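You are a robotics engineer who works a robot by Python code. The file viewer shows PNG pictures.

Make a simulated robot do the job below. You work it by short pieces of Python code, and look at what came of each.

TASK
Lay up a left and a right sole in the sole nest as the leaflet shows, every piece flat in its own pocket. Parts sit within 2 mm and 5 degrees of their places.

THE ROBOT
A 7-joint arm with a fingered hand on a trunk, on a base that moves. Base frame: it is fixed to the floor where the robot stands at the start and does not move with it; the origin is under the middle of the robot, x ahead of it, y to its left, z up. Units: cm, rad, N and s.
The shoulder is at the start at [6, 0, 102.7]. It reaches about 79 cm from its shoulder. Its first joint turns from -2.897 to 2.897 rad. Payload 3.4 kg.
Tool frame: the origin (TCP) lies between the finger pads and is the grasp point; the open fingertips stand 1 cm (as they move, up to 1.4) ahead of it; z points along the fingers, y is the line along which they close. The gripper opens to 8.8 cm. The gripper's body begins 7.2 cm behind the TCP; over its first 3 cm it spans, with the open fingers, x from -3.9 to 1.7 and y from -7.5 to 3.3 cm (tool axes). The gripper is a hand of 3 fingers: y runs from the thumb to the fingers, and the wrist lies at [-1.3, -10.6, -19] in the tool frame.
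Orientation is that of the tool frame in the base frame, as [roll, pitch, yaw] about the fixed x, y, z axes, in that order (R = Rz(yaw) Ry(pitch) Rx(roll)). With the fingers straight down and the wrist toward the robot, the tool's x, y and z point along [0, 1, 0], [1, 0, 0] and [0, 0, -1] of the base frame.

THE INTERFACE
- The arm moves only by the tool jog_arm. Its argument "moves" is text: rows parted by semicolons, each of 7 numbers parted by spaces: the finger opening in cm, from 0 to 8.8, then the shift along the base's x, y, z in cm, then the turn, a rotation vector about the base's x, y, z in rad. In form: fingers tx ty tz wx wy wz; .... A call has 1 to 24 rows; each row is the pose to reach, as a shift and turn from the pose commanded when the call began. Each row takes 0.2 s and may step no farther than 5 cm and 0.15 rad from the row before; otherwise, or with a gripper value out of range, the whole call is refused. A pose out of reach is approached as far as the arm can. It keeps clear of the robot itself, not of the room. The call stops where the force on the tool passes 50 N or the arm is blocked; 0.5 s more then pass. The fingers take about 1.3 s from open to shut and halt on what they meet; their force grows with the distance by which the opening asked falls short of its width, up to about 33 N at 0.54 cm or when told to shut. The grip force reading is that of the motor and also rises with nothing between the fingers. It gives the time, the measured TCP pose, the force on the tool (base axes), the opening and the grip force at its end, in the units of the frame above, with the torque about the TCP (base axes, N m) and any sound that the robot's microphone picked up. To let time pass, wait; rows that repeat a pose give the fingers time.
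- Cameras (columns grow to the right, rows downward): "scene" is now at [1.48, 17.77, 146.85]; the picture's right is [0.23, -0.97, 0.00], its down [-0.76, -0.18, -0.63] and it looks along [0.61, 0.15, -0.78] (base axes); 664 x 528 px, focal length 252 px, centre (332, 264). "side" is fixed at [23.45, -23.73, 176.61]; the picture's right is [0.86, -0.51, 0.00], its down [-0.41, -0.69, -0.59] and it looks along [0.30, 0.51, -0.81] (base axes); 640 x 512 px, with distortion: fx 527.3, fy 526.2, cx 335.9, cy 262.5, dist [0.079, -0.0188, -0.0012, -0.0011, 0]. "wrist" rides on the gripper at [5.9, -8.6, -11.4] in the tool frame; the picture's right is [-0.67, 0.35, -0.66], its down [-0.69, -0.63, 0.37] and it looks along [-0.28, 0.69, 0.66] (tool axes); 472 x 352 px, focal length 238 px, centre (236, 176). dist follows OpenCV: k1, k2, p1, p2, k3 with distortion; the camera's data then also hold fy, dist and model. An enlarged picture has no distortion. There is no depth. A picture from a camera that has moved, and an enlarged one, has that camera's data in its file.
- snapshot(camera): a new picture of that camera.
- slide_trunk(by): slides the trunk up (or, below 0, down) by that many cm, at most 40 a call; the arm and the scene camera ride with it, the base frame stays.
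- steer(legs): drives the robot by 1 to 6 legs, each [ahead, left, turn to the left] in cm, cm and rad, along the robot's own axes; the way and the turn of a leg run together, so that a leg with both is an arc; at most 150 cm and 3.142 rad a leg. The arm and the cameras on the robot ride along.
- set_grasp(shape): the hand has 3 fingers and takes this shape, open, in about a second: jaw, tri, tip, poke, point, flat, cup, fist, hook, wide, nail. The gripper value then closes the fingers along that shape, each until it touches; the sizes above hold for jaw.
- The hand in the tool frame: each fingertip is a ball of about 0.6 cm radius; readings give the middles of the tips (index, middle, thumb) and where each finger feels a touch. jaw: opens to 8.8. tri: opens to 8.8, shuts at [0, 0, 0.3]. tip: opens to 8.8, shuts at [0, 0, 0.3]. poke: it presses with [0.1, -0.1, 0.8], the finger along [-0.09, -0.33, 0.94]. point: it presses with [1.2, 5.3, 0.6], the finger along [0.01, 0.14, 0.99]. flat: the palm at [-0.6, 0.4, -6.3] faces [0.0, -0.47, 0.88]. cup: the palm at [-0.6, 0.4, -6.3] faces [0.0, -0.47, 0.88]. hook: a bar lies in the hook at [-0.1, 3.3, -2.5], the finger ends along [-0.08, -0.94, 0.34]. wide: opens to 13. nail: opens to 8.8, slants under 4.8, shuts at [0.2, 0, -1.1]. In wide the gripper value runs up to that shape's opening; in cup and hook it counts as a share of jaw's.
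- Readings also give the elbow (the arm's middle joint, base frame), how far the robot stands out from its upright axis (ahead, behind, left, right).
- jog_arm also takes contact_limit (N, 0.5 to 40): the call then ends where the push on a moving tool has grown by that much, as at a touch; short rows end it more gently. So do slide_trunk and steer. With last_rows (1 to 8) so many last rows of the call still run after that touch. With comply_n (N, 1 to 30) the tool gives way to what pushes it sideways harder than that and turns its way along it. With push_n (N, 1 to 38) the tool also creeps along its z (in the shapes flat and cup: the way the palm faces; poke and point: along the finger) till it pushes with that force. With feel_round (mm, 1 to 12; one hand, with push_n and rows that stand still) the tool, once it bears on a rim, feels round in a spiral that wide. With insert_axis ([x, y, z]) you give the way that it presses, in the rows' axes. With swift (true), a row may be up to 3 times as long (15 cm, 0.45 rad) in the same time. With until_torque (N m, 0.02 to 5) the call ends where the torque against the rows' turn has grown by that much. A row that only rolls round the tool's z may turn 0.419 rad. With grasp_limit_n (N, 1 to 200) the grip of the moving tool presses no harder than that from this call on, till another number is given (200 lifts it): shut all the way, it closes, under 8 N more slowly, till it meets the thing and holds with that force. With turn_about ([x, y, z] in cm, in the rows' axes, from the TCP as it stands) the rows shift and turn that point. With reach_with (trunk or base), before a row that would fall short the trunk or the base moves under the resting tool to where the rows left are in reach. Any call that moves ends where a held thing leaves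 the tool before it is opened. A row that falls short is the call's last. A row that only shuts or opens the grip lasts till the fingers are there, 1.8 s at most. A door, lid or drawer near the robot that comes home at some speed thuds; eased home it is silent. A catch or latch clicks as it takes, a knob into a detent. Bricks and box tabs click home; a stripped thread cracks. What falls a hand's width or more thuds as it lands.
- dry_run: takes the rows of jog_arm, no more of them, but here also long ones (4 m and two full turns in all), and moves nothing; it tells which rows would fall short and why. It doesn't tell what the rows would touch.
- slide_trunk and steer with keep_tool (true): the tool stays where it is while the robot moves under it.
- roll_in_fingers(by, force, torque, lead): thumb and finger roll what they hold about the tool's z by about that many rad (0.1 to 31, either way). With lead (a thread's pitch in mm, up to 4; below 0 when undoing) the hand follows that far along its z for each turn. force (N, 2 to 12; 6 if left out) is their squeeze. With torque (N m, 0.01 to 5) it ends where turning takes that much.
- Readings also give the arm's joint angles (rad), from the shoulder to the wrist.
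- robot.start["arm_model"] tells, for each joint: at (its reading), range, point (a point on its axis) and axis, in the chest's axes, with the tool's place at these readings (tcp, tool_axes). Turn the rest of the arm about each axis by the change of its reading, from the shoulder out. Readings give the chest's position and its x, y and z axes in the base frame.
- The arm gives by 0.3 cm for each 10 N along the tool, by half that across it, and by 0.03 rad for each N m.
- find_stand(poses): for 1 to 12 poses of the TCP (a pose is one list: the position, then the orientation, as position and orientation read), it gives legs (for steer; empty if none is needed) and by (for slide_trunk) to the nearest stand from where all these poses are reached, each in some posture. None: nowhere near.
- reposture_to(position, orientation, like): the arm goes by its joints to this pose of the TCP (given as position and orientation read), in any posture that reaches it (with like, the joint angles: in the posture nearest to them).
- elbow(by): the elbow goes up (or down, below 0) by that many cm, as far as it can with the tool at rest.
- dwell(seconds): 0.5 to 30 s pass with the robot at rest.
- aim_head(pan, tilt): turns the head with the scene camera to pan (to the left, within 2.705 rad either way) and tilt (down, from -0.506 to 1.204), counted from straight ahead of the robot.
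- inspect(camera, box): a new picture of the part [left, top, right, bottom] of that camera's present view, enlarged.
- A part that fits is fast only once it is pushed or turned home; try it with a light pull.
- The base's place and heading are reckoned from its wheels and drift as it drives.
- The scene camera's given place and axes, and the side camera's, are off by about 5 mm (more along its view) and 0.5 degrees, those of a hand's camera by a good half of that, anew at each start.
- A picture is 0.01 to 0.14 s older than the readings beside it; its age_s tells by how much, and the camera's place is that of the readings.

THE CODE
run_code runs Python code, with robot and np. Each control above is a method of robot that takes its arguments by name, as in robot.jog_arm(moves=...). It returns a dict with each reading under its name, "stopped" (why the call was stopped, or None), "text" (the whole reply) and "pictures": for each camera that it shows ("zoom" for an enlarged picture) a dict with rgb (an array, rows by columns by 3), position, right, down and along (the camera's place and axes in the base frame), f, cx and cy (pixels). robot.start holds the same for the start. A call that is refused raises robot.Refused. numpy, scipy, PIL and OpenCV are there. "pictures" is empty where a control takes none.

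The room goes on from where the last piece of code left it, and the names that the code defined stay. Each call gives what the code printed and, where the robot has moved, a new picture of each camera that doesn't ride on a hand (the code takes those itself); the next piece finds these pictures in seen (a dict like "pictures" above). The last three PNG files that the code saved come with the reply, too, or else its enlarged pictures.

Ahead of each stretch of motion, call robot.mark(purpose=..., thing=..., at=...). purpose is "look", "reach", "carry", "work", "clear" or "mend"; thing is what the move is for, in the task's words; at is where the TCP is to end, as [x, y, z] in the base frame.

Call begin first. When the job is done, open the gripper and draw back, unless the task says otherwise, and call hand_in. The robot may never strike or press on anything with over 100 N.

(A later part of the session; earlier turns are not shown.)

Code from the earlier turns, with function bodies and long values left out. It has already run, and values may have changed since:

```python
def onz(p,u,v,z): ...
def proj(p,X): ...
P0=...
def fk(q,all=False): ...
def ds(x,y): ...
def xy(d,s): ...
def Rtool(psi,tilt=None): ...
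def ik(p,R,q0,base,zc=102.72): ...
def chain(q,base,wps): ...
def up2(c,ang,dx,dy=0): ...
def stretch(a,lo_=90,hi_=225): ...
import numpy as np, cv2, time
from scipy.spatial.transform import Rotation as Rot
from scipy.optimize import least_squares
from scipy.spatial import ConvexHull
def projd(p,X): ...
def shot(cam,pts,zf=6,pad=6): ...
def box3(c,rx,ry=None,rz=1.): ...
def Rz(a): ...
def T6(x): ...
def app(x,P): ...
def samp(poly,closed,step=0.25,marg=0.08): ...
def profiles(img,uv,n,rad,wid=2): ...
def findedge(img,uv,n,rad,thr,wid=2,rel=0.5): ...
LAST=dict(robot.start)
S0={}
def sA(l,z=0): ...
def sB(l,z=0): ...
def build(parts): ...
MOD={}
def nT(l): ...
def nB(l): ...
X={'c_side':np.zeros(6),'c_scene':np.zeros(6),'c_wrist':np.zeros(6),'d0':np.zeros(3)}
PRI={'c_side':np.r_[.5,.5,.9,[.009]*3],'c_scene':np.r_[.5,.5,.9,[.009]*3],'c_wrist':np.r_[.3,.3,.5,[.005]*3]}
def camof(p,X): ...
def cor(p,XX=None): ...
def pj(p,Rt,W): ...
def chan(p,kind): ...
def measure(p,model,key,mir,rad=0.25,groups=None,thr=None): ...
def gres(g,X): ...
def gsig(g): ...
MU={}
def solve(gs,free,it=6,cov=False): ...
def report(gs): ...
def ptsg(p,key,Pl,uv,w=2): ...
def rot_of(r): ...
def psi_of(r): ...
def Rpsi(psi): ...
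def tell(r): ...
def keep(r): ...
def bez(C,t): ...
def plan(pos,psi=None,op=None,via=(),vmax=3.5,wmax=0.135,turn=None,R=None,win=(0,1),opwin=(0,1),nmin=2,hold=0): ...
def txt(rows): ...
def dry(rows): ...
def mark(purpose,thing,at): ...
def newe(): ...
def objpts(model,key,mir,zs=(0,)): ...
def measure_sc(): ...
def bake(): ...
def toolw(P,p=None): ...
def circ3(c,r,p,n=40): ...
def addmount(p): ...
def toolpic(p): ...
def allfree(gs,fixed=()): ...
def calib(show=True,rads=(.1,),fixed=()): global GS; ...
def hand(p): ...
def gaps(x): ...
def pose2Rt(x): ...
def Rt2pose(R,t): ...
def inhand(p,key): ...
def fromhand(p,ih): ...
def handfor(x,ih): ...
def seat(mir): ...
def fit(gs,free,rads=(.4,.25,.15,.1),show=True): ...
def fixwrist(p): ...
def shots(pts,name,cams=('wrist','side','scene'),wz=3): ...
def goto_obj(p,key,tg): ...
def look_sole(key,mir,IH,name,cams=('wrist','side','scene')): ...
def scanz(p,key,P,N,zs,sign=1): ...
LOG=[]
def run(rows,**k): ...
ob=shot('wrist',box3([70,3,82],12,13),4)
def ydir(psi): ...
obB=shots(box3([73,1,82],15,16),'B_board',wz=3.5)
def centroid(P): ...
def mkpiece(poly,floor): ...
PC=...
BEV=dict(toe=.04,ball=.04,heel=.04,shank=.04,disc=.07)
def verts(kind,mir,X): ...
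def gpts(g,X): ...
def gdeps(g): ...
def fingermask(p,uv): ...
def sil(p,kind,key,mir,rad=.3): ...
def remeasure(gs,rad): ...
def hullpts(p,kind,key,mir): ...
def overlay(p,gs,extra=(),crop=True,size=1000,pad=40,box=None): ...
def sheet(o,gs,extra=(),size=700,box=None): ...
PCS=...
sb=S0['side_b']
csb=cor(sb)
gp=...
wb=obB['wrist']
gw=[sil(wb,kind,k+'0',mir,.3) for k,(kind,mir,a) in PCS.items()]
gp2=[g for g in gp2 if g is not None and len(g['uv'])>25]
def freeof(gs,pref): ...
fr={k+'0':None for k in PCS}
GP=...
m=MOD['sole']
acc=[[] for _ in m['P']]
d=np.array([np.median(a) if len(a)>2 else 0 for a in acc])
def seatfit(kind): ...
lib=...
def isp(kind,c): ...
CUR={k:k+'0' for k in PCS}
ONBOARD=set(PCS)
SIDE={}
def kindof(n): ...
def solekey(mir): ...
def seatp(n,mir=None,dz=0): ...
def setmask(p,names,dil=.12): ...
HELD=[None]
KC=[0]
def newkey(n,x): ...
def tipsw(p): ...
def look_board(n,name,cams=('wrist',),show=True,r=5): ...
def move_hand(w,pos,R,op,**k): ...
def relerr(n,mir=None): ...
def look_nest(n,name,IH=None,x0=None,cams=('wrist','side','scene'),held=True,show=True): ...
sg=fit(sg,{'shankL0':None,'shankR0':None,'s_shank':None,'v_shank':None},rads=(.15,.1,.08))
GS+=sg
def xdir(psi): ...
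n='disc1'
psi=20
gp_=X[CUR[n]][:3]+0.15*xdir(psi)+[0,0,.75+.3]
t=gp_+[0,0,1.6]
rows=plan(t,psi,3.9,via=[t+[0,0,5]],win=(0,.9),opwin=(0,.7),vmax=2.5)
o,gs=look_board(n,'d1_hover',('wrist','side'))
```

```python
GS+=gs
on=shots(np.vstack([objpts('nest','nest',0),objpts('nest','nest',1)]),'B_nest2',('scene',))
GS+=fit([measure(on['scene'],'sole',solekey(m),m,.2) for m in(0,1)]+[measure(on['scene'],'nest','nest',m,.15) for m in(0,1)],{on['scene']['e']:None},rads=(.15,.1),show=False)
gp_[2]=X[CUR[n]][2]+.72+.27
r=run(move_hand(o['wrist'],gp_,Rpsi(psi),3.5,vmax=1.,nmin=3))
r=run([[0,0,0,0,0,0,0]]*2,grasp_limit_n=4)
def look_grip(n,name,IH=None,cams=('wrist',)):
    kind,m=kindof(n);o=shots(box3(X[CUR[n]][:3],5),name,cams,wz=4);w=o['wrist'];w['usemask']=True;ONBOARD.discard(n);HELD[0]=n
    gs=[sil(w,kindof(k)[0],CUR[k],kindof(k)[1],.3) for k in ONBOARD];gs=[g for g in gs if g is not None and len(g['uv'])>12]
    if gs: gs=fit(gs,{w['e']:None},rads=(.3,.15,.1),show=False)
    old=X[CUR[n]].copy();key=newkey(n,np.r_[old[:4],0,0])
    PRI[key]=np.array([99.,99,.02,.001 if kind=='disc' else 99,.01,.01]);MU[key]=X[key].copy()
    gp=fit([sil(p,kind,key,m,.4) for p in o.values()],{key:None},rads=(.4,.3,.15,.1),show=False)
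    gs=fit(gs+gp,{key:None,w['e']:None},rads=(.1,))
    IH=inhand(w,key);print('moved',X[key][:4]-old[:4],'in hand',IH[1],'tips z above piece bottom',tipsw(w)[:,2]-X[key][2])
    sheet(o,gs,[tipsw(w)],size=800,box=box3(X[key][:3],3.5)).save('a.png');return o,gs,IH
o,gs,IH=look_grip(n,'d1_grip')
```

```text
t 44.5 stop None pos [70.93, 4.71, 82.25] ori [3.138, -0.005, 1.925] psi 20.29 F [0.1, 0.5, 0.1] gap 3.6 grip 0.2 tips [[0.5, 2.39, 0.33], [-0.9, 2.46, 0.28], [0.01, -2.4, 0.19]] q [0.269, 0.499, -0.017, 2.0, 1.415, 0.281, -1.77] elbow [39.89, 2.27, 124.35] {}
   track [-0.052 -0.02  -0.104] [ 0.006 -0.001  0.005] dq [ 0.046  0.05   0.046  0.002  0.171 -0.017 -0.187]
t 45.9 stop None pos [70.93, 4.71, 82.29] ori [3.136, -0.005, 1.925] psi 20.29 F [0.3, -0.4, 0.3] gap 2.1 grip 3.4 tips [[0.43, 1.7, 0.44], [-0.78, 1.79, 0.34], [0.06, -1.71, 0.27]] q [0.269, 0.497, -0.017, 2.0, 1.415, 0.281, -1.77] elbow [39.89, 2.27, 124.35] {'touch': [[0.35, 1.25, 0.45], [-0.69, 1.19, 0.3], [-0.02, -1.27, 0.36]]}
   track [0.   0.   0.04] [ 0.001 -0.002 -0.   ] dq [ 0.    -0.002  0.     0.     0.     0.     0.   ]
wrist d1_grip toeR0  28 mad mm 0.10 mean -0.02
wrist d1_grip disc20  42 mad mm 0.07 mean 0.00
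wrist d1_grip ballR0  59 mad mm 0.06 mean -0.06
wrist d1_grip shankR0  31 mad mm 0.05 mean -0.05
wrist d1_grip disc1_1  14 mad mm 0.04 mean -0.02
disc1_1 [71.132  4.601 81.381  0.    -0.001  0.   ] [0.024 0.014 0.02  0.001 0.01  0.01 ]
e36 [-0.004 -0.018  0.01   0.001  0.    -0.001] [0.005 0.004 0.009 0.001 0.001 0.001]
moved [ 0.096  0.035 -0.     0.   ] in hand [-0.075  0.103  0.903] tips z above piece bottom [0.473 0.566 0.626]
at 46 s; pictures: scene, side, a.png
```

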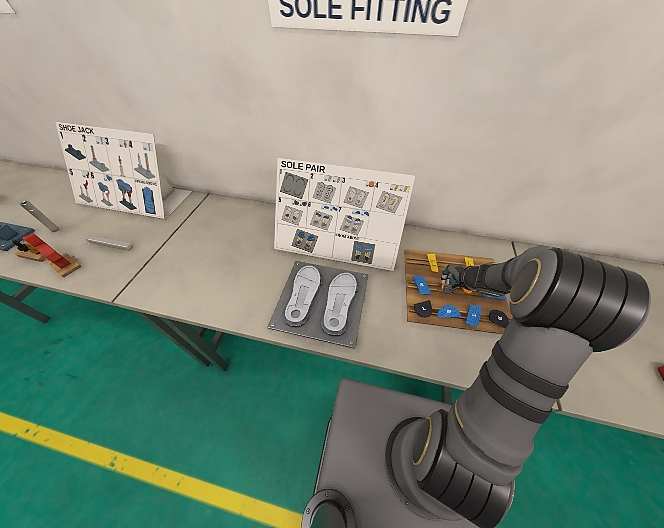

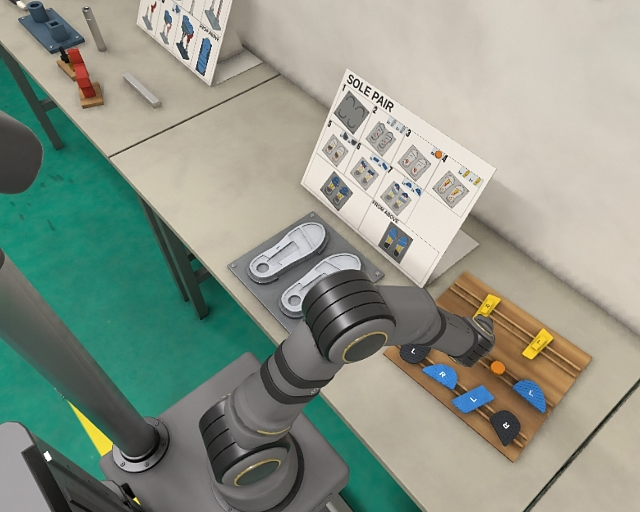

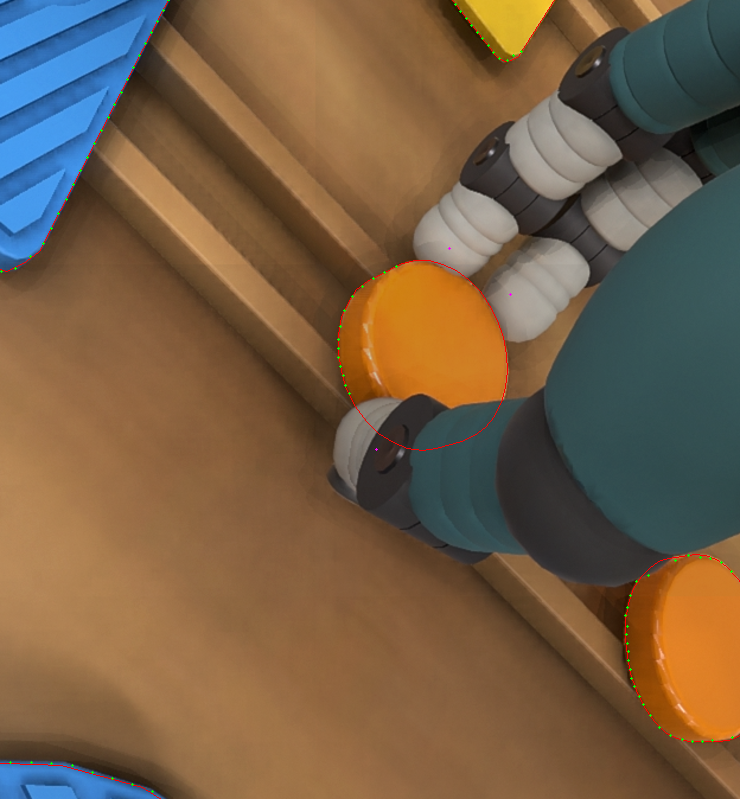

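```python
def fingermask(p,uv,W=None):
    if not p.get('tips') or not p.get('usemask'): return np.zeros(len(uv),bool)
    Rt=camof(p,X);bad=np.zeros(len(uv),bool);D=(W-Rt[1])@Rt[0][:,2]
    for i,t in enumerate(p['tips']):
        for dz,dy,r in[(0,0,.66),(-.6,.1,.75),(-1.3,.25,.95),(-2.1,.4,1.0),(-3,.4,1.05),(-4,.3,1.1)]:
            C=toolw(np.array([[t[0],t[1]+dy*(1 if i<2 else -.3),t[2]+dz]]),p);c=pj(p,Rt,C)[0];d=(C[0]-Rt[1])@Rt[0][:,2]
            bad|=(np.linalg.norm(uv-c,axis=1)<r*p['f']/d)&(d<D+.1)
    return bad
src=open('lib4.py').read();exec(src[src.index('def sil('):src.index('def remeasure(')].replace("fingermask(p,q)","fingermask(p,q,gpts(g,X))"))
def target(n,zb,psi=None,IH=None):
    """piece pose over its seat, bottom zb above the sole's top"""
    tg=seatp(n);tg[2]+=-PC[kindof(n)[0]]['floor']+zb
    if psi is not None:
        Rh,_=handfor(tg,IH);y=Rh.apply([0,1,0]);tg[3]+=np.radians(psi)-np.arctan2(y[1],y[0])
    return tg
def carry(n,o,IH,zb,psi=None,turn=None,h1=7,h2=6,go=True,win=(.12,.88)):
    tg=target(n,zb,psi,IH);R,t=goto_obj(o['wrist'],CUR[n],tg);p0=np.array(LAST['position'])
    if turn is not None:
        a=np.degrees((R*rot_of(LAST).inv()).as_rotvec()[2]);turn=a+360*round((turn-a)/360)
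    rows=plan(t,R=R,op=0,via=[p0+[0,0,h1],t+[0,0,h2]],vmax=3.6,win=win,turn=turn);print(len(rows),'rows to',t);d=dry(rows)
    if go and 'every row' in d['text']:
        mark('carry',NAMES[n],t-[0,0,zb]);return run(rows)
NAMES={'disc1':'heel disc for the left sole','disc2':'heel disc for the right sole','shankL':'left shank','shankR':'right shank','heelL':'left heel pad','heelR':'right heel pad','ballL':'left ball pad','ballR':'right ball pad','toeL':'left toe pad','toeR':'right toe pad'}
gp=fit([sil(o['wrist'],'disc',CUR[n],0,.2)],{CUR[n]:None},rads=(.15,.1));IH=inhand(o['wrist'],CUR[n]);print(IH[1])
SIDE[n]=1
r=carry(n,o,IH,0.7,psi=98)
if r: o,gs=look_nest(n,'d1_nest',IH)
```

```text
wrist d1_grip disc1_1  20 mad mm 0.05 mean -0.00
disc1_1 [71.123  4.596 81.38   0.    -0.001  0.003] [0.021 0.011 0.02  0.001 0.01  0.009]
[-0.077  0.094  0.905]
17 rows to [43.849 42.262 84.452]
every row is in reach
fingertips at the last pose, as now bent (base frame): [[43.2, 44.0, 84.1], [44.6, 44.2, 84.2], [44.1, 40.7, 84.2]]
t 49.9 stop None pos [43.8, 42.23, 84.48] ori [3.137, -0.003, -3.003] psi 97.94 F [-1.0, 0.0, 0.7] gap 2.18 grip 3.8 tips [[0.45, 1.71, 0.28], [-0.78, 1.79, 0.34], [-0.01, -1.63, 0.2]] q [-0.407, 0.431, 0.36, 2.047, 0.972, 0.386, -1.682] elbow [35.67, 12.02, 125.04] {'touch': [[0.28, 1.37, 0.32], [-0.74, 1.21, 0.33], [0.15, -1.23, 0.26]]}
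   track [-0.049 -0.032  0.028] [-0.004 -0.002 -0.004] dq [-0.676 -0.066  0.377  0.047 -0.443  0.105  0.088]
wrist d1_nest soleL m 105 mad mm 0.02 mean -0.01
side d1_nest soleR  66 mad mm 0.07 mean 0.06
scene d1_nest soleR  163 mad mm 0.03 mean 0.01
scene d1_nest soleL m 84 mad mm 0.04 mean 0.01
wrist d1_nest disc1_2  13 mad mm 0.16 mean -0.03
scene d1_nest disc1_2  24 mad mm 0.46 mean 0.42
disc1_2 [43.947 42.3   83.666  1.358 -0.019  0.02 ] [0.026 0.039 0.056 0.001 0.021 0.025]
soleL [51.211 43.758 82.841  0.179] [0.012 0.011 0.001]
e37 [ 0.084  0.022 -0.018  0.     0.001 -0.001] [0.013 0.016 0.017 0.001 0.001 0.001]
e38 [ 0.001 -0.019 -0.02  -0.     0.     0.   ] [0.018 0.009 0.037 0.001 0.001 0.001]
sole moved [-0.008 -0.002  0.     0.002]
tips z vs sole top [1.399 1.334 1.461] tips z above piece bottom [0.575 0.51  0.636]
disc1 vs seat: toe -0.026 left 0.029 up 1.904 cm, yaw 0.00 deg, tilt [-1.1  1.2] deg, min gap 0.035, bottom vs sole top 0.79..0.86
at 50 s; pictures: scene, side, a.png
```

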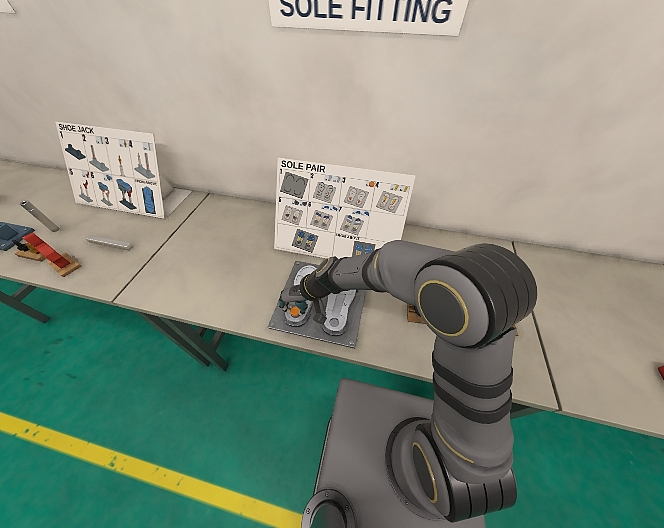

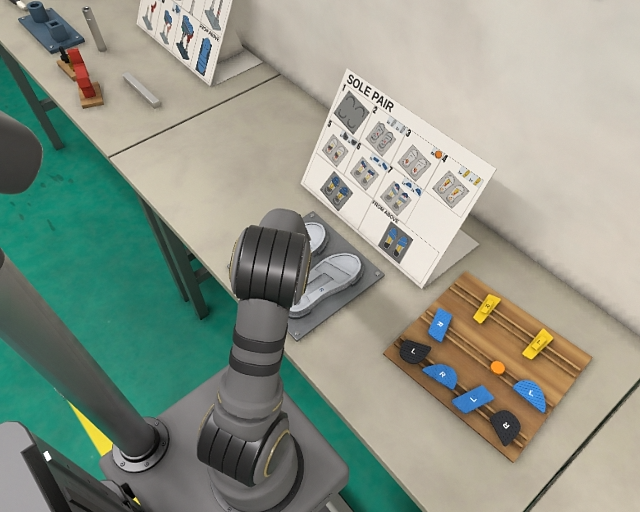

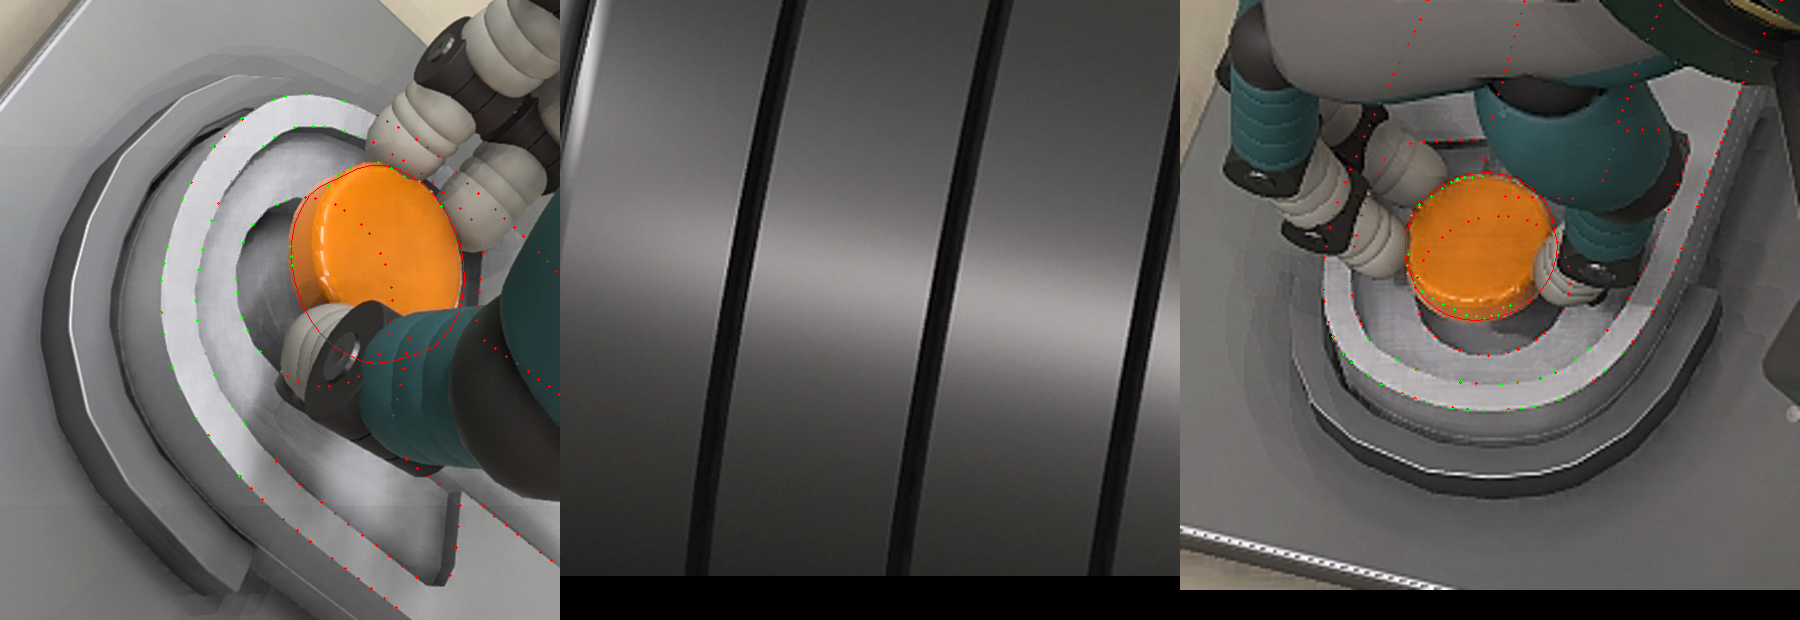

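```python
ATNEST=[True];isp0=isp
def isp(kind,c):
    if not ATNEST[0]: return isp0(kind,c)
    R,G,B=c[...,0],c[...,1],c[...,2];S=R+G+B+1
    if kind=='disc': return ((R-B)/S>.16)&(R>G*1.22)
    if kind=='shank': return ((R-B)/S>.17)&(G>R*.66)
    if kind in('toe','ball'): return ((B-R)/S>.12)&(B>G*1.12)
    return (c.max(-1)<92)&(R-B<9)&(G-R<8)
src=open('lib2.py').read()
code=src[src.index('def measure('):src.index('def gpts(')].replace("ins>0.85*np.percentile(ins[ok],80)","ins>(0.62 if p.get('usemask') else .85)*np.percentile(ins[ok],80)").replace("    return dict(p=p","    ok&=~fingermask(p,q,W)\n    return dict(p=p")
exec(code)
def refit_nest(n,o,gs=None,show=True,zsig=.1):
    kind,m=kindof(n);mir=SIDE.get(n,m);sk=solekey(mir);c=seatp(n)[:3];key=CUR[n]
    fe={p['e']:None for p in o.values() if 'e' in p}
    for p in o.values(): setmask(p,list(SIDE))
    gs=[measure(p,'sole',solekey(q),q,.15) for p in o.values() for q in(0,1)];gs=[g for g in gs if g is not None and len(g['uv'])>25]
    gp=[sil(p,kind,key,m,.25) for p in o.values()];gp=[g for g in gp if g is not None and len(g['uv'])>6]
    gs=fit(gs+gp,{key:None,**fe},rads=(.2,.1,.07),show=show)
    print('tips z vs sole top',tipsw(o['wrist'])[:,2]-X[sk][2],'above piece bottom',tipsw(o['wrist'])[:,2]-X[key][2],'in hand',inhand(o['wrist'],key)[1])
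    relerr(n);sheet(o,gs,size=620,box=box3(c+[0,0,.5],3.6 if kind!='disc' else 2.6,rz=.5)).save('a.png');return gs
o.pop('side');gs=refit_nest(n,o)
```

```text
wrist d1_nest soleL m 159 mad mm 0.02 mean -0.00
scene d1_nest soleR  222 mad mm 0.03 mean 0.00
scene d1_nest soleL m 131 mad mm 0.05 mean 0.01
wrist d1_nest disc1_2  22 mad mm 0.06 mean -0.01
scene d1_nest disc1_2  26 mad mm 0.09 mean 0.04
disc1_2 [43.914 42.327 83.633  1.358 -0.01  -0.001] [0.019 0.034 0.047 0.001 0.017 0.023]
e37 [ 0.083  0.02  -0.016  0.     0.001 -0.001] [0.006 0.009 0.015 0.001 0.001 0.001]
e38 [ 0.007 -0.018 -0.03   0.     0.     0.   ] [0.013 0.008 0.029 0.001 0.001 0.001]
tips z vs sole top [1.401 1.336 1.462] above piece bottom [0.61  0.544 0.671] in hand [-0.055  0.095  0.879]
disc1 vs seat: toe -0.053 left 0.062 up 1.871 cm, yaw 0.00 deg, tilt [-0.6 -0.1] deg, min gap -0.007, bottom vs sole top 0.78..0.80
at 50 s; pictures: a.png
```

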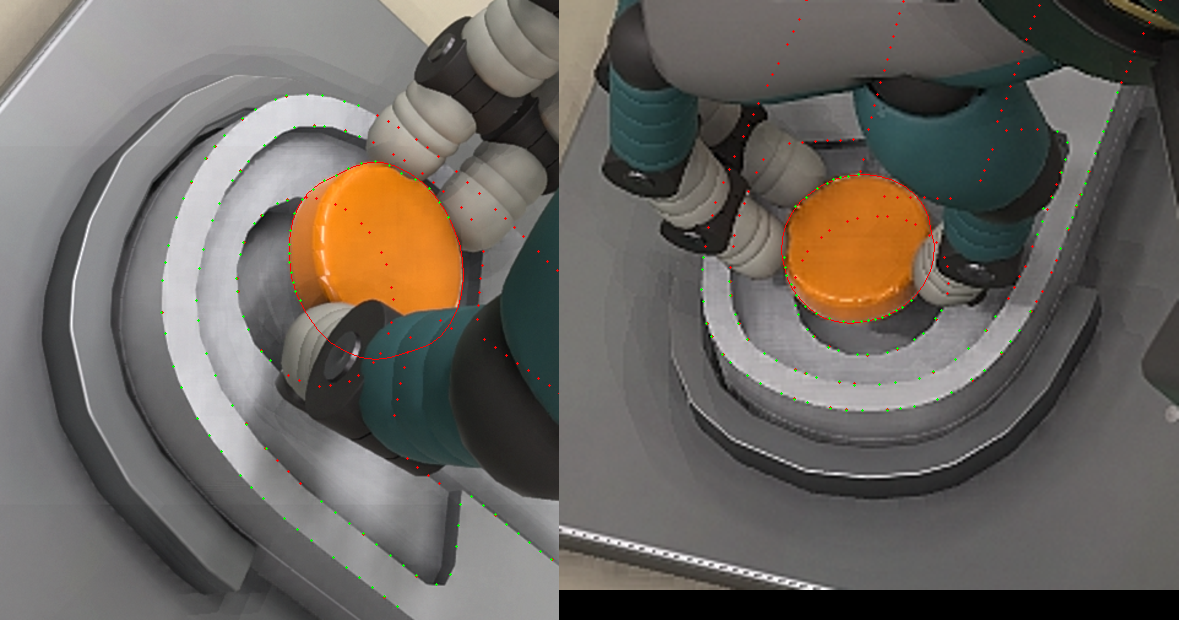

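```python
def lower(n,o,zb,keepyaw=False,nmin=3,hold=0,level=True,**k):
    key=CUR[n];IH=inhand(o['wrist'],key);tg=target(n,zb)
    if kindof(n)[0]=='disc' or not level:
        tg=np.r_[tg,X[key][4:]]
        if kindof(n)[0]=='disc': tg[3]=X[key][3]
    R,t=goto_obj(o['wrist'],key,tg);p0=np.array(LAST['position'])
    rows=plan(t,R=R,op=0,via=[[t[0],t[1],p0[2]+.5*(t[2]-p0[2])]],vmax=.6,nmin=nmin,win=(0,.7),hold=hold);print('cmd',np.array(rows[-1][1:]))
    run(rows,**k);return IH
IH=lower(n,o,-0.1)
o,gs=look_nest(n,'d1_low',IH,cams=('wrist','scene'))
```

```text
cmd [ 0.063 -0.052 -0.891 -0.     0.     0.   ]
t 51.3 stop None pos [43.92, 42.44, 83.53] ori [3.137, -0.005, -3.003] psi 97.94 F [0.7, 0.5, 0.1] gap 2.18 grip 4.3 tips [[0.45, 1.71, 0.28], [-0.78, 1.79, 0.34], [-0.01, -1.63, 0.2]] q [-0.393, 0.466, 0.375, 2.039, 0.99, 0.365, -1.717] elbow [36.53, 12.07, 124.72] {'touch': [[0.25, 1.32, 0.3], [-0.77, 1.15, 0.27], [0.02, -1.22, 0.26]]}
   track [ 0.057  0.262 -0.059] [-0.     0.002 -0.   ] dq [ 0.014  0.035  0.015 -0.008  0.018 -0.021 -0.035]
wrist d1_low soleL m 139 mad mm 0.02 mean 0.00
scene d1_low soleR  214 mad mm 0.04 mean 0.01
scene d1_low soleL m 118 mad mm 0.03 mean 0.01
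wrist d1_low disc1_3  22 mad mm 0.09 mean -0.03
scene d1_low disc1_3  27 mad mm 0.08 mean 0.06
disc1_3 [44.03  42.465 82.709  1.357 -0.007  0.006] [0.022 0.034 0.048 0.001 0.017 0.023]
soleL [51.214 43.762 82.841  0.179] [0.012 0.01  0.001]
e39 [-0.023 -0.062  0.003  0.     0.    -0.   ] [0.013 0.014 0.015 0.001 0.001 0.001]
e40 [ 0.008 -0.01  -0.012  0.     0.     0.   ] [0.017 0.008 0.035 0.001 0.001 0.001]
sole moved [ 0.003  0.004  0.    -0.001]
tips z vs sole top [0.459 0.394 0.521] tips z above piece bottom [0.592 0.526 0.654]
disc1 vs seat: toe 0.082 left 0.167 up 0.948 cm, yaw 0.00 deg, tilt [-0.4  0.3] deg, min gap -0.111, bottom vs sole top -0.14..-0.12
at 51 s; pictures: scene, side, a.png
```

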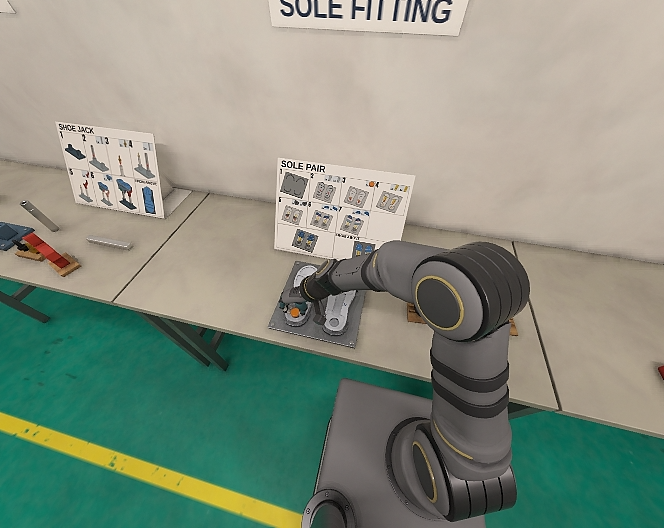

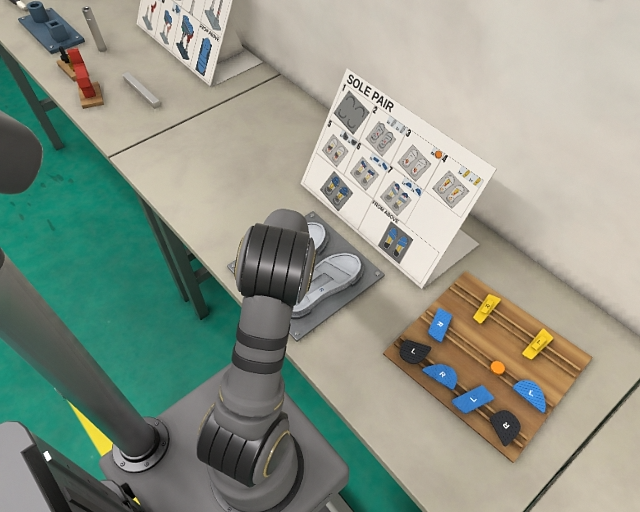

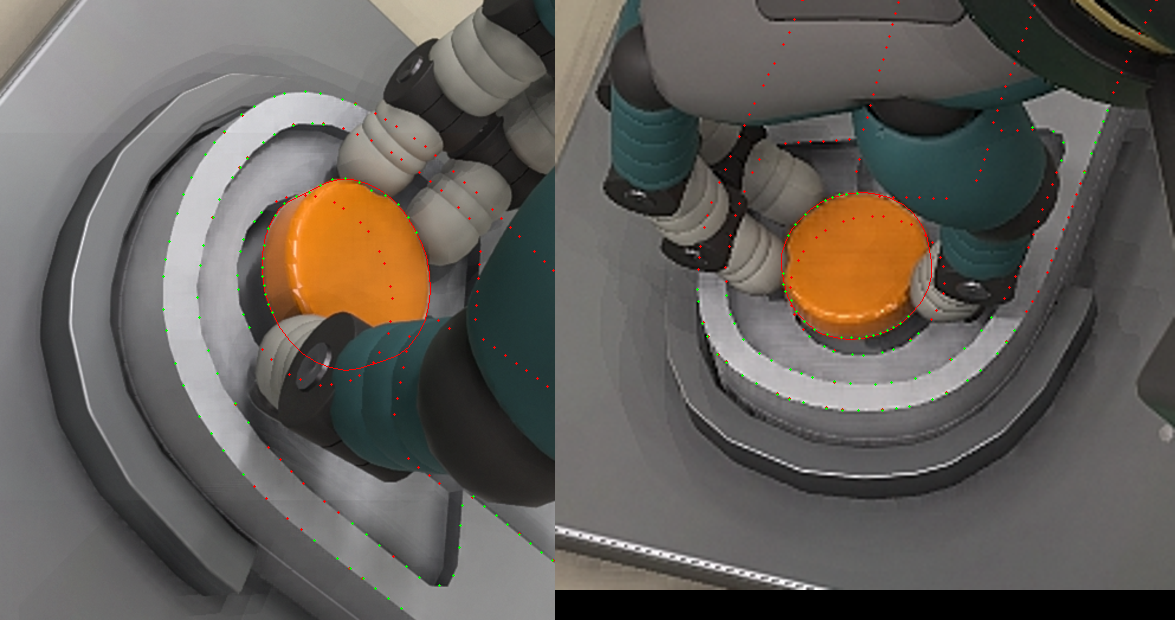

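```python
GS+=gs
WP={g['p']['name']:g['p'] for g in GS if g['p']['cam']=='wrist'};WP['d1_low']=o['wrist']
print(list(WP))
def jac(q,head=0.185):
    t0,R0=fk(q);J=[]
    for i in range(7):
        d=np.array(q,float);d[i]+=1e-5;t,R=fk(d);J.append(np.r_[Rz(head)@(t-t0),Rz(head)@Rot.from_matrix(R@R0.T).as_rotvec()]/1e-5)
    return np.array(J).T
for b,rows,a,k in LOG:
    q0=np.array(b['joint angles']);q1=np.array(a['joint angles'])
    if np.abs(rows[-1][1:]).max()==0: continue
    t0,R0=fk(q0);t1,R1=fk(q1);H=Rz(.185)
    e=np.r_[H@(t1-t0)-rows[-1][1:4],(Rot.from_matrix(H@R1@R0.T@H.T)*Rot.from_rotvec(rows[-1][4:]).inv()).as_rotvec()]
    er=np.r_[np.array(a['position'])-b['position']-rows[-1][1:4],(rot_of(a)*rot_of(b).inv()*Rot.from_rotvec(rows[-1][4:]).inv()).as_rotvec()]
    J=jac(q1);Wt=np.r_[[1]*3,[40]*3]
    print('t',a['time_s'],'cmd',rows[-1][1:4],'\n   dq',q1-q0,'\n   err fk',e,'reading',er,'\n   dq_err',np.linalg.pinv(J*Wt[:,None])@(e*Wt)*1000)
```

```text
['wrist_nest', 'A_L', 'L2', 'L_hover2', 'L_lift', 'L_nest', 'L_nest2', 'L_nest3', 'L_nest4', 'R_hover', 'R_nest', 'R_nest2', 'R_nest3', 'R_seated', 'B_board', 'board_A', 'd1_hover', 'd1_low']
t 17.4 cmd [ 0.138 -0.133 -0.11 ] 
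   dq [ 0.002  0.009  0.    -0.007 -0.001  0.    -0.005] 
   err fk [ 0.014  0.067 -0.059 -0.001  0.002  0.005] reading [ 0.072 -0.007 -0.08  -0.001  0.     0.003] 
   dq_err [-2.538  4.546 -0.055 -5.011 -3.858  2.427  2.22 ]
t 18.8 cmd [-0.03 -0.02 -0.95] 
   dq [ 0.005  0.024  0.003  0.001  0.008 -0.019 -0.02 ] 
   err fk [ 0.008 -0.065  0.051 -0.     0.    -0.002] reading [-0.01 -0.09  0.05  0.    0.    0.  ] 
   dq_err [ 0.874 -1.856 -0.92   0.565 -0.309  1.088  1.107]
t 24.2 cmd [  1.912 -43.112   2.16 ] 
   dq [ 0.553  0.108 -0.461 -0.244  0.391 -0.129  0.499] 
   err fk [ 0.088  0.01   0.021 -0.005 -0.004 -0.006] reading [ 0.018  0.052 -0.03  -0.004 -0.005 -0.008] 
   dq_err [ -0.938  -4.284   2.873   7.03    9.501 -11.386  -6.249]
t 25.5 cmd [-0.009 -0.015 -3.147] 
   dq [ 0.037  0.082  0.039 -0.019  0.061 -0.021 -0.082] 
   err fk [ 0.008 -0.075 -0.012  0.005 -0.002  0.001] reading [ 0.089 -0.095  0.127  0.005 -0.005  0.003] 
   dq_err [ 4.157  4.887  0.199 -6.74  -0.618  8.487  1.839]
t 31.7 cmd [ 0.119 32.572  2.72 ] 
   dq [-2.121  0.623 -1.18   0.297 -0.432  0.281  3.018] 
   err fk [ 0.025  0.069 -0.293  0.008  0.008 -0.003] reading [-0.029  0.228 -0.07   0.007  0.006 -0.002] 
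   dq_err [10.743 -2.029  8.575 -7.958  3.631  4.445 -1.388]
t 32.8 cmd [-0.003 -0.101 -0.805] 
   dq [-0.033  0.018  0.019  0.043  0.031 -0.07   0.01 ] 
   err fk [-0.017 -0.057 -0.002 -0.003 -0.005 -0.001] reading [-0.017 -0.139 -0.035  0.001 -0.006 -0.003] 
   dq_err [-3.234  2.344 -0.325  3.947  1.496 -4.007  2.787]
t 34.3 cmd [ 0.02  0.05 -1.1 ] 
   dq [ 0.014  0.012  0.028 -0.012  0.009 -0.01   0.009] 
   err fk [ 0.058 -0.031  0.102 -0.002  0.005  0.   ] reading [-0.03   0.04   0.06  -0.005  0.006  0.001] 
   dq_err [ 3.909  0.49  -2.341 -5.971 -5.266  6.203 -1.221]
t 34.8 cmd [-0.04  0.07 -0.14] 
   dq [-0.002  0.002  0.002  0.     0.    -0.002  0.002] 
   err fk [ 0.039 -0.025  0.072 -0.002 -0.001  0.002] reading [ 0.16 -0.1   0.22  0.    0.    0.  ] 
   dq_err [-0.433  0.421 -1.664 -0.282 -1.564 -0.612 -1.158]
t 38.2 cmd [ 0. -3.  9.] 
   dq [-0.138 -0.507 -0.263  0.246 -0.118 -0.384 -0.818] 
   err fk [-0.022  0.006  0.11   0.003 -0.005 -0.   ] reading [-0.07  -0.19  -0.06   0.003 -0.002 -0.002] 
   dq_err [-6.348 -3.725 -6.978  4.155  1.767 -2.995 -1.553]
t 43.3 cmd [ 9.174  2.897 -6.939] 
   dq [ 1.64  -0.391  1.6   -0.304  0.516 -0.238 -1.916] 
   err fk [-0.044 -0.03  -0.019 -0.003  0.004  0.001] reading [ 0.036 -0.147  0.019 -0.004  0.001  0.003] 
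   dq_err [ -7.185   0.082  -7.308  -1.131 -14.056   1.367  14.622]
t 44.5 cmd [-0.038  0.17  -1.696] 
   dq [ 0.046  0.05   0.046  0.002  0.171 -0.017 -0.187] 
   err fk [ 0.021 -0.127 -0.125  0.007 -0.002  0.003] reading [-0.052 -0.02  -0.104  0.006 -0.001  0.005] 
   dq_err [ 12.53    5.811   5.32   -1.875  16.66    9.207 -23.121]
t 49.9 cmd [-27.081  37.552   2.162] 
   dq [-0.676 -0.066  0.377  0.047 -0.443  0.105  0.088] 
   err fk [-0.207 -0.03   0.167 -0.     0.    -0.002] reading [-0.049 -0.032  0.028 -0.004 -0.002 -0.004] 
   dq_err [-2.632 -9.368  1.157  7.049  1.175 -1.098  5.993]
t 51.3 cmd [ 0.063 -0.052 -0.891] 
   dq [ 0.014  0.035  0.015 -0.008  0.018 -0.021 -0.035] 
   err fk [ 0.082  0.173 -0.043  0.     0.    -0.   ] reading [ 0.057  0.262 -0.059 -0.     0.002 -0.   ] 
   dq_err [-5.027  6.137 -3.624 -8.466 -4.692  0.525  5.943]
at 51 s; pictures: none, as the robot has not moved
```

```python
IH=lower(n,o,-0.13,nmin=2)
o,gs=look_nest(n,'d1_low2',IH,cams=('wrist','scene'))
```

```text
cmd [-0.051 -0.179  0.002  0.     0.     0.   ]
t 52.0 stop None pos [43.94, 42.38, 83.65] ori [3.137, -0.003, -3.003] psi 97.94 F [-1.3, 0.7, -0.5] gap 2.18 grip 4.2 tips [[0.45, 1.71, 0.28], [-0.78, 1.79, 0.34], [-0.01, -1.63, 0.2]] q [-0.389, 0.463, 0.377, 2.042, 0.993, 0.365, -1.721] elbow [36.53, 12.07, 124.72] {'touch': [[0.24, 1.26, 0.35], [-0.74, 1.17, 0.25], [0.08, -1.17, 0.23]]}
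   track [0.071 0.119 0.118] [ 0.    -0.002 -0.   ] dq [ 0.004 -0.003  0.002  0.003  0.003  0.    -0.004]
wrist d1_low2 soleL m 139 mad mm 0.02 mean 0.01
scene d1_low2 soleR  211 mad mm 0.03 mean 0.01
scene d1_low2 soleL m 122 mad mm 0.04 mean 0.01
wrist d1_low2 disc1_4  22 mad mm 0.07 mean -0.00
scene d1_low2 disc1_4  26 mad mm 0.07 mean 0.05
disc1_4 [44.059 42.361 82.735  1.358 -0.008  0.008] [0.022 0.035 0.049 0.001 0.017 0.023]
soleL [51.213 43.761 82.841  0.179] [0.012 0.01  0.001]
e41 [ 0.009 -0.029 -0.077  0.     0.001 -0.001] [0.013 0.014 0.015 0.001 0.001 0.001]
e42 [ 0.008 -0.018 -0.022  0.     0.     0.   ] [0.017 0.008 0.035 0.001 0.001 0.001]
sole moved [-0.001 -0.001  0.     0.   ]
tips z vs sole top [0.486 0.422 0.547] tips z above piece bottom [0.593 0.528 0.654]
disc1 vs seat: toe 0.094 left 0.064 up 0.973 cm, yaw 0.00 deg, tilt [-0.4  0.4] deg, min gap -0.041, bottom vs sole top -0.12..-0.09
at 52 s; pictures: scene, side, a.png
```

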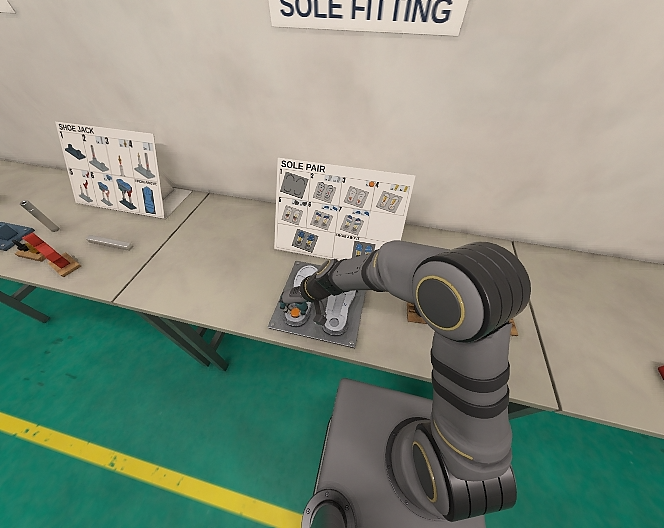

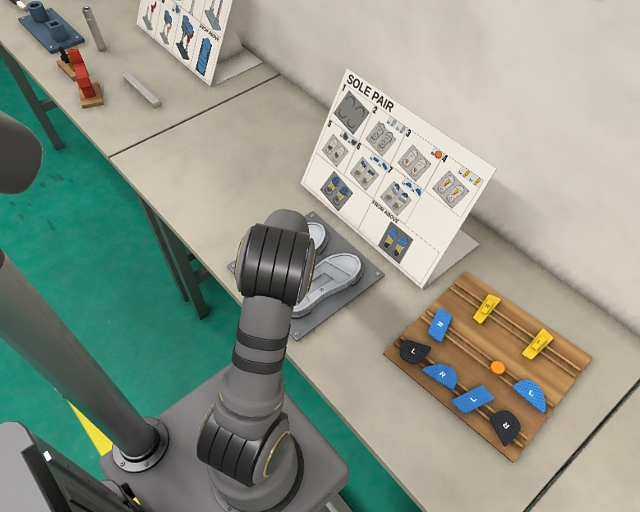

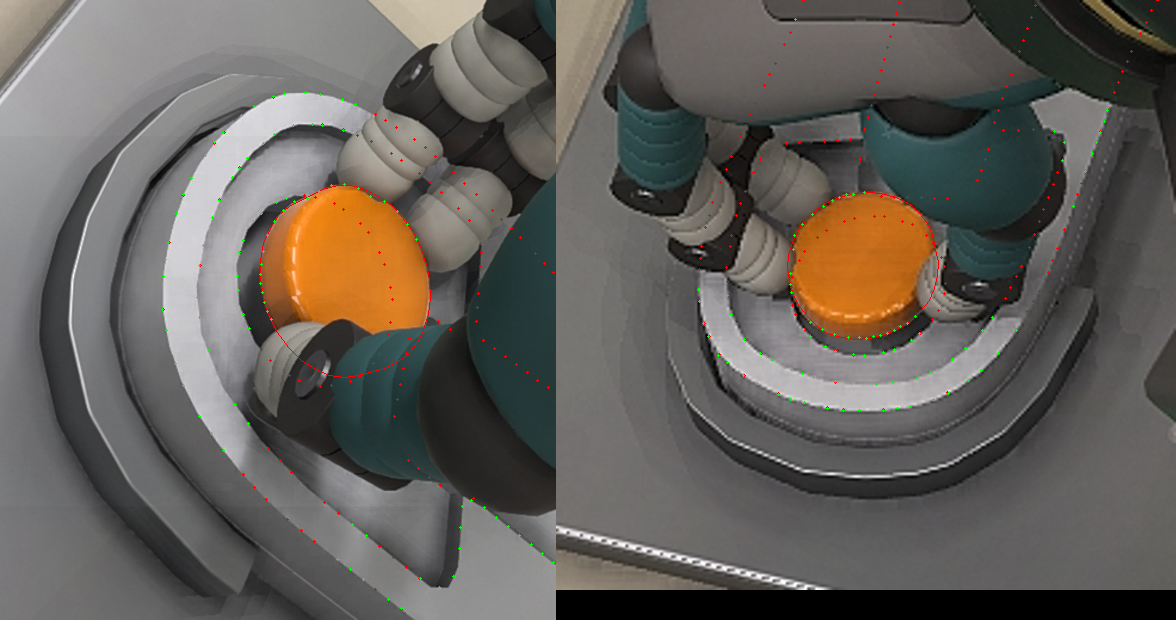

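```python
IH=lower(n,o,-0.13,nmin=2,hold=1)
o,gs=look_nest(n,'d1_low3',IH,cams=('wrist','scene'))
```

```text
cmd [-0.081 -0.079 -0.023 -0.     0.     0.   ]
t 52.6 stop None pos [43.94, 42.16, 83.47] ori [3.137, -0.003, -3.003] psi 97.94 F [0.7, 0.2, 0.2] gap 2.18 grip 4.5 tips [[0.45, 1.71, 0.28], [-0.78, 1.79, 0.34], [-0.01, -1.63, 0.2]] q [-0.382, 0.461, 0.382, 2.049, 0.998, 0.363, -1.73] elbow [36.44, 12.25, 124.66] {'touch': [[0.29, 1.3, 0.31], [-0.7, 1.2, 0.34], [0.17, -1.22, 0.25]]}
   track [ 0.081 -0.141 -0.157] [ 0. -0. -0.] dq [ 0.007 -0.002  0.005  0.007  0.005 -0.002 -0.009]
wrist d1_low3 soleL m 136 mad mm 0.02 mean 0.00
scene d1_low3 soleR  207 mad mm 0.03 mean 0.00
scene d1_low3 soleL m 122 mad mm 0.04 mean 0.01
wrist d1_low3 disc1_5  23 mad mm 0.05 mean -0.03
scene d1_low3 disc1_5  25 mad mm 0.14 mean 0.04
disc1_5 [44.013 42.201 82.675  1.358 -0.005  0.011] [0.022 0.036 0.05  0.001 0.016 0.023]
soleL [51.213 43.759 82.841  0.179] [0.011 0.01  0.001]
e43 [-0.001  0.027 -0.017  0.     0.001 -0.   ] [0.013 0.015 0.016 0.001 0.001 0.001]
e44 [ 0.014 -0.014 -0.023  0.     0.     0.   ] [0.017 0.008 0.035 0.001 0.001 0.001]
sole moved [-0.    -0.002  0.    -0.   ]
tips z vs sole top [0.436 0.371 0.497] tips z above piece bottom [0.602 0.538 0.664]
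disc1 vs seat: toe 0.020 left -0.084 up 0.914 cm, yaw 0.00 deg, tilt [-0.3  0.6] deg, min gap -0.008, bottom vs sole top -0.18..-0.15
at 53 s; pictures: scene, side, a.png
```

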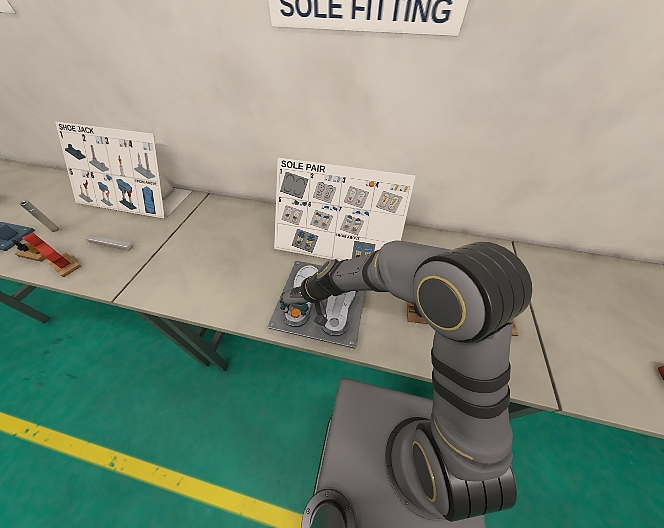

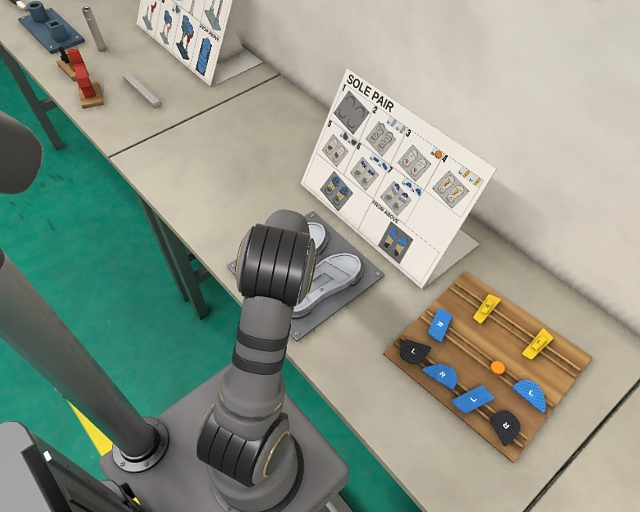

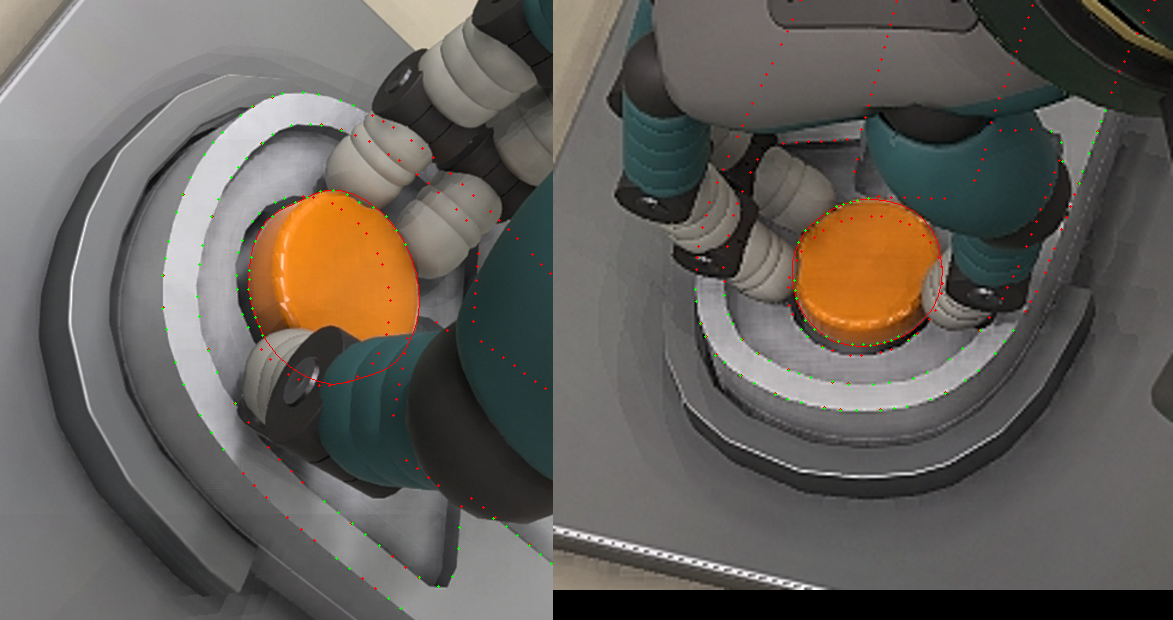

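```python
def nudge(n,o,gain=1.,dz=0.,rot=True,nrows=1):
    key=CUR[n];IH=inhand(o['wrist'],key);tg=np.r_[seatp(n),X[key][4:]];tg[2]=X[key][2]+dz
    if kindof(n)[0]=='disc' or not rot: tg[3]=X[key][3]
    R,t=goto_obj(o['wrist'],key,tg);d=(t-np.array(LAST['position']))*[gain,gain,1];w=(R*rot_of(LAST).inv()).as_rotvec()*gain
    print('cmd',d,w);run([[0,*(d*k/nrows),*(w*k/nrows)] for k in range(1,nrows+1)]);return IH
IH=nudge(n,o,.8,.02)
o,gs=look_nest(n,'d1_low4',IH,cams=('wrist','scene'))
```

```text
cmd [-0.028  0.063  0.02 ] [0. 0. 0.]
t 53.2 stop None pos [43.83, 42.25, 83.55] ori [3.137, -0.003, -3.003] psi 97.94 F [-0.2, -0.9, 0.1] gap 2.17 grip 3.8 tips [[0.45, 1.71, 0.28], [-0.86, 1.61, 0.34], [-0.01, -1.63, 0.2]] q [-0.384, 0.459, 0.382, 2.053, 0.998, 0.361, -1.726] elbow [36.54, 12.22, 124.55] {'touch': [[0.24, 1.27, 0.3], [-0.75, 1.26, 0.31], [0.07, -1.19, 0.18]]}
   track [-0.082  0.027  0.06 ] [-0. -0. -0.] dq [-0.002 -0.002  0.     0.004  0.    -0.002  0.004]
wrist d1_low4 soleL m 133 mad mm 0.02 mean 0.00
scene d1_low4 soleR  207 mad mm 0.03 mean 0.01
scene d1_low4 soleL m 115 mad mm 0.04 mean 0.01
wrist d1_low4 disc1_6  22 mad mm 0.07 mean 0.04
scene d1_low4 disc1_6  28 mad mm 0.22 mean -0.19
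disc1_6 [43.87  42.213 82.728  1.359 -0.006 -0.008] [0.022 0.034 0.048 0.001 0.017 0.023]
soleL [51.209 43.757 82.841  0.179] [0.012 0.01  0.001]
e45 [ 0.019 -0.016 -0.004  0.     0.001 -0.   ] [0.013 0.015 0.015 0.001 0.001 0.001]
e46 [ 0.006 -0.01  -0.026  0.     0.     0.   ] [0.017 0.008 0.035 0.001 0.001 0.001]
sole moved [-0.004 -0.002  0.     0.   ]
tips z vs sole top [0.474 0.408 0.536] tips z above piece bottom [0.587 0.521 0.65 ]
disc1 vs seat: toe -0.114 left -0.044 up 0.967 cm, yaw 0.00 deg, tilt [-0.3 -0.4] deg, min gap -0.049, bottom vs sole top -0.13..-0.10
at 53 s; pictures: scene, side, a.png
```

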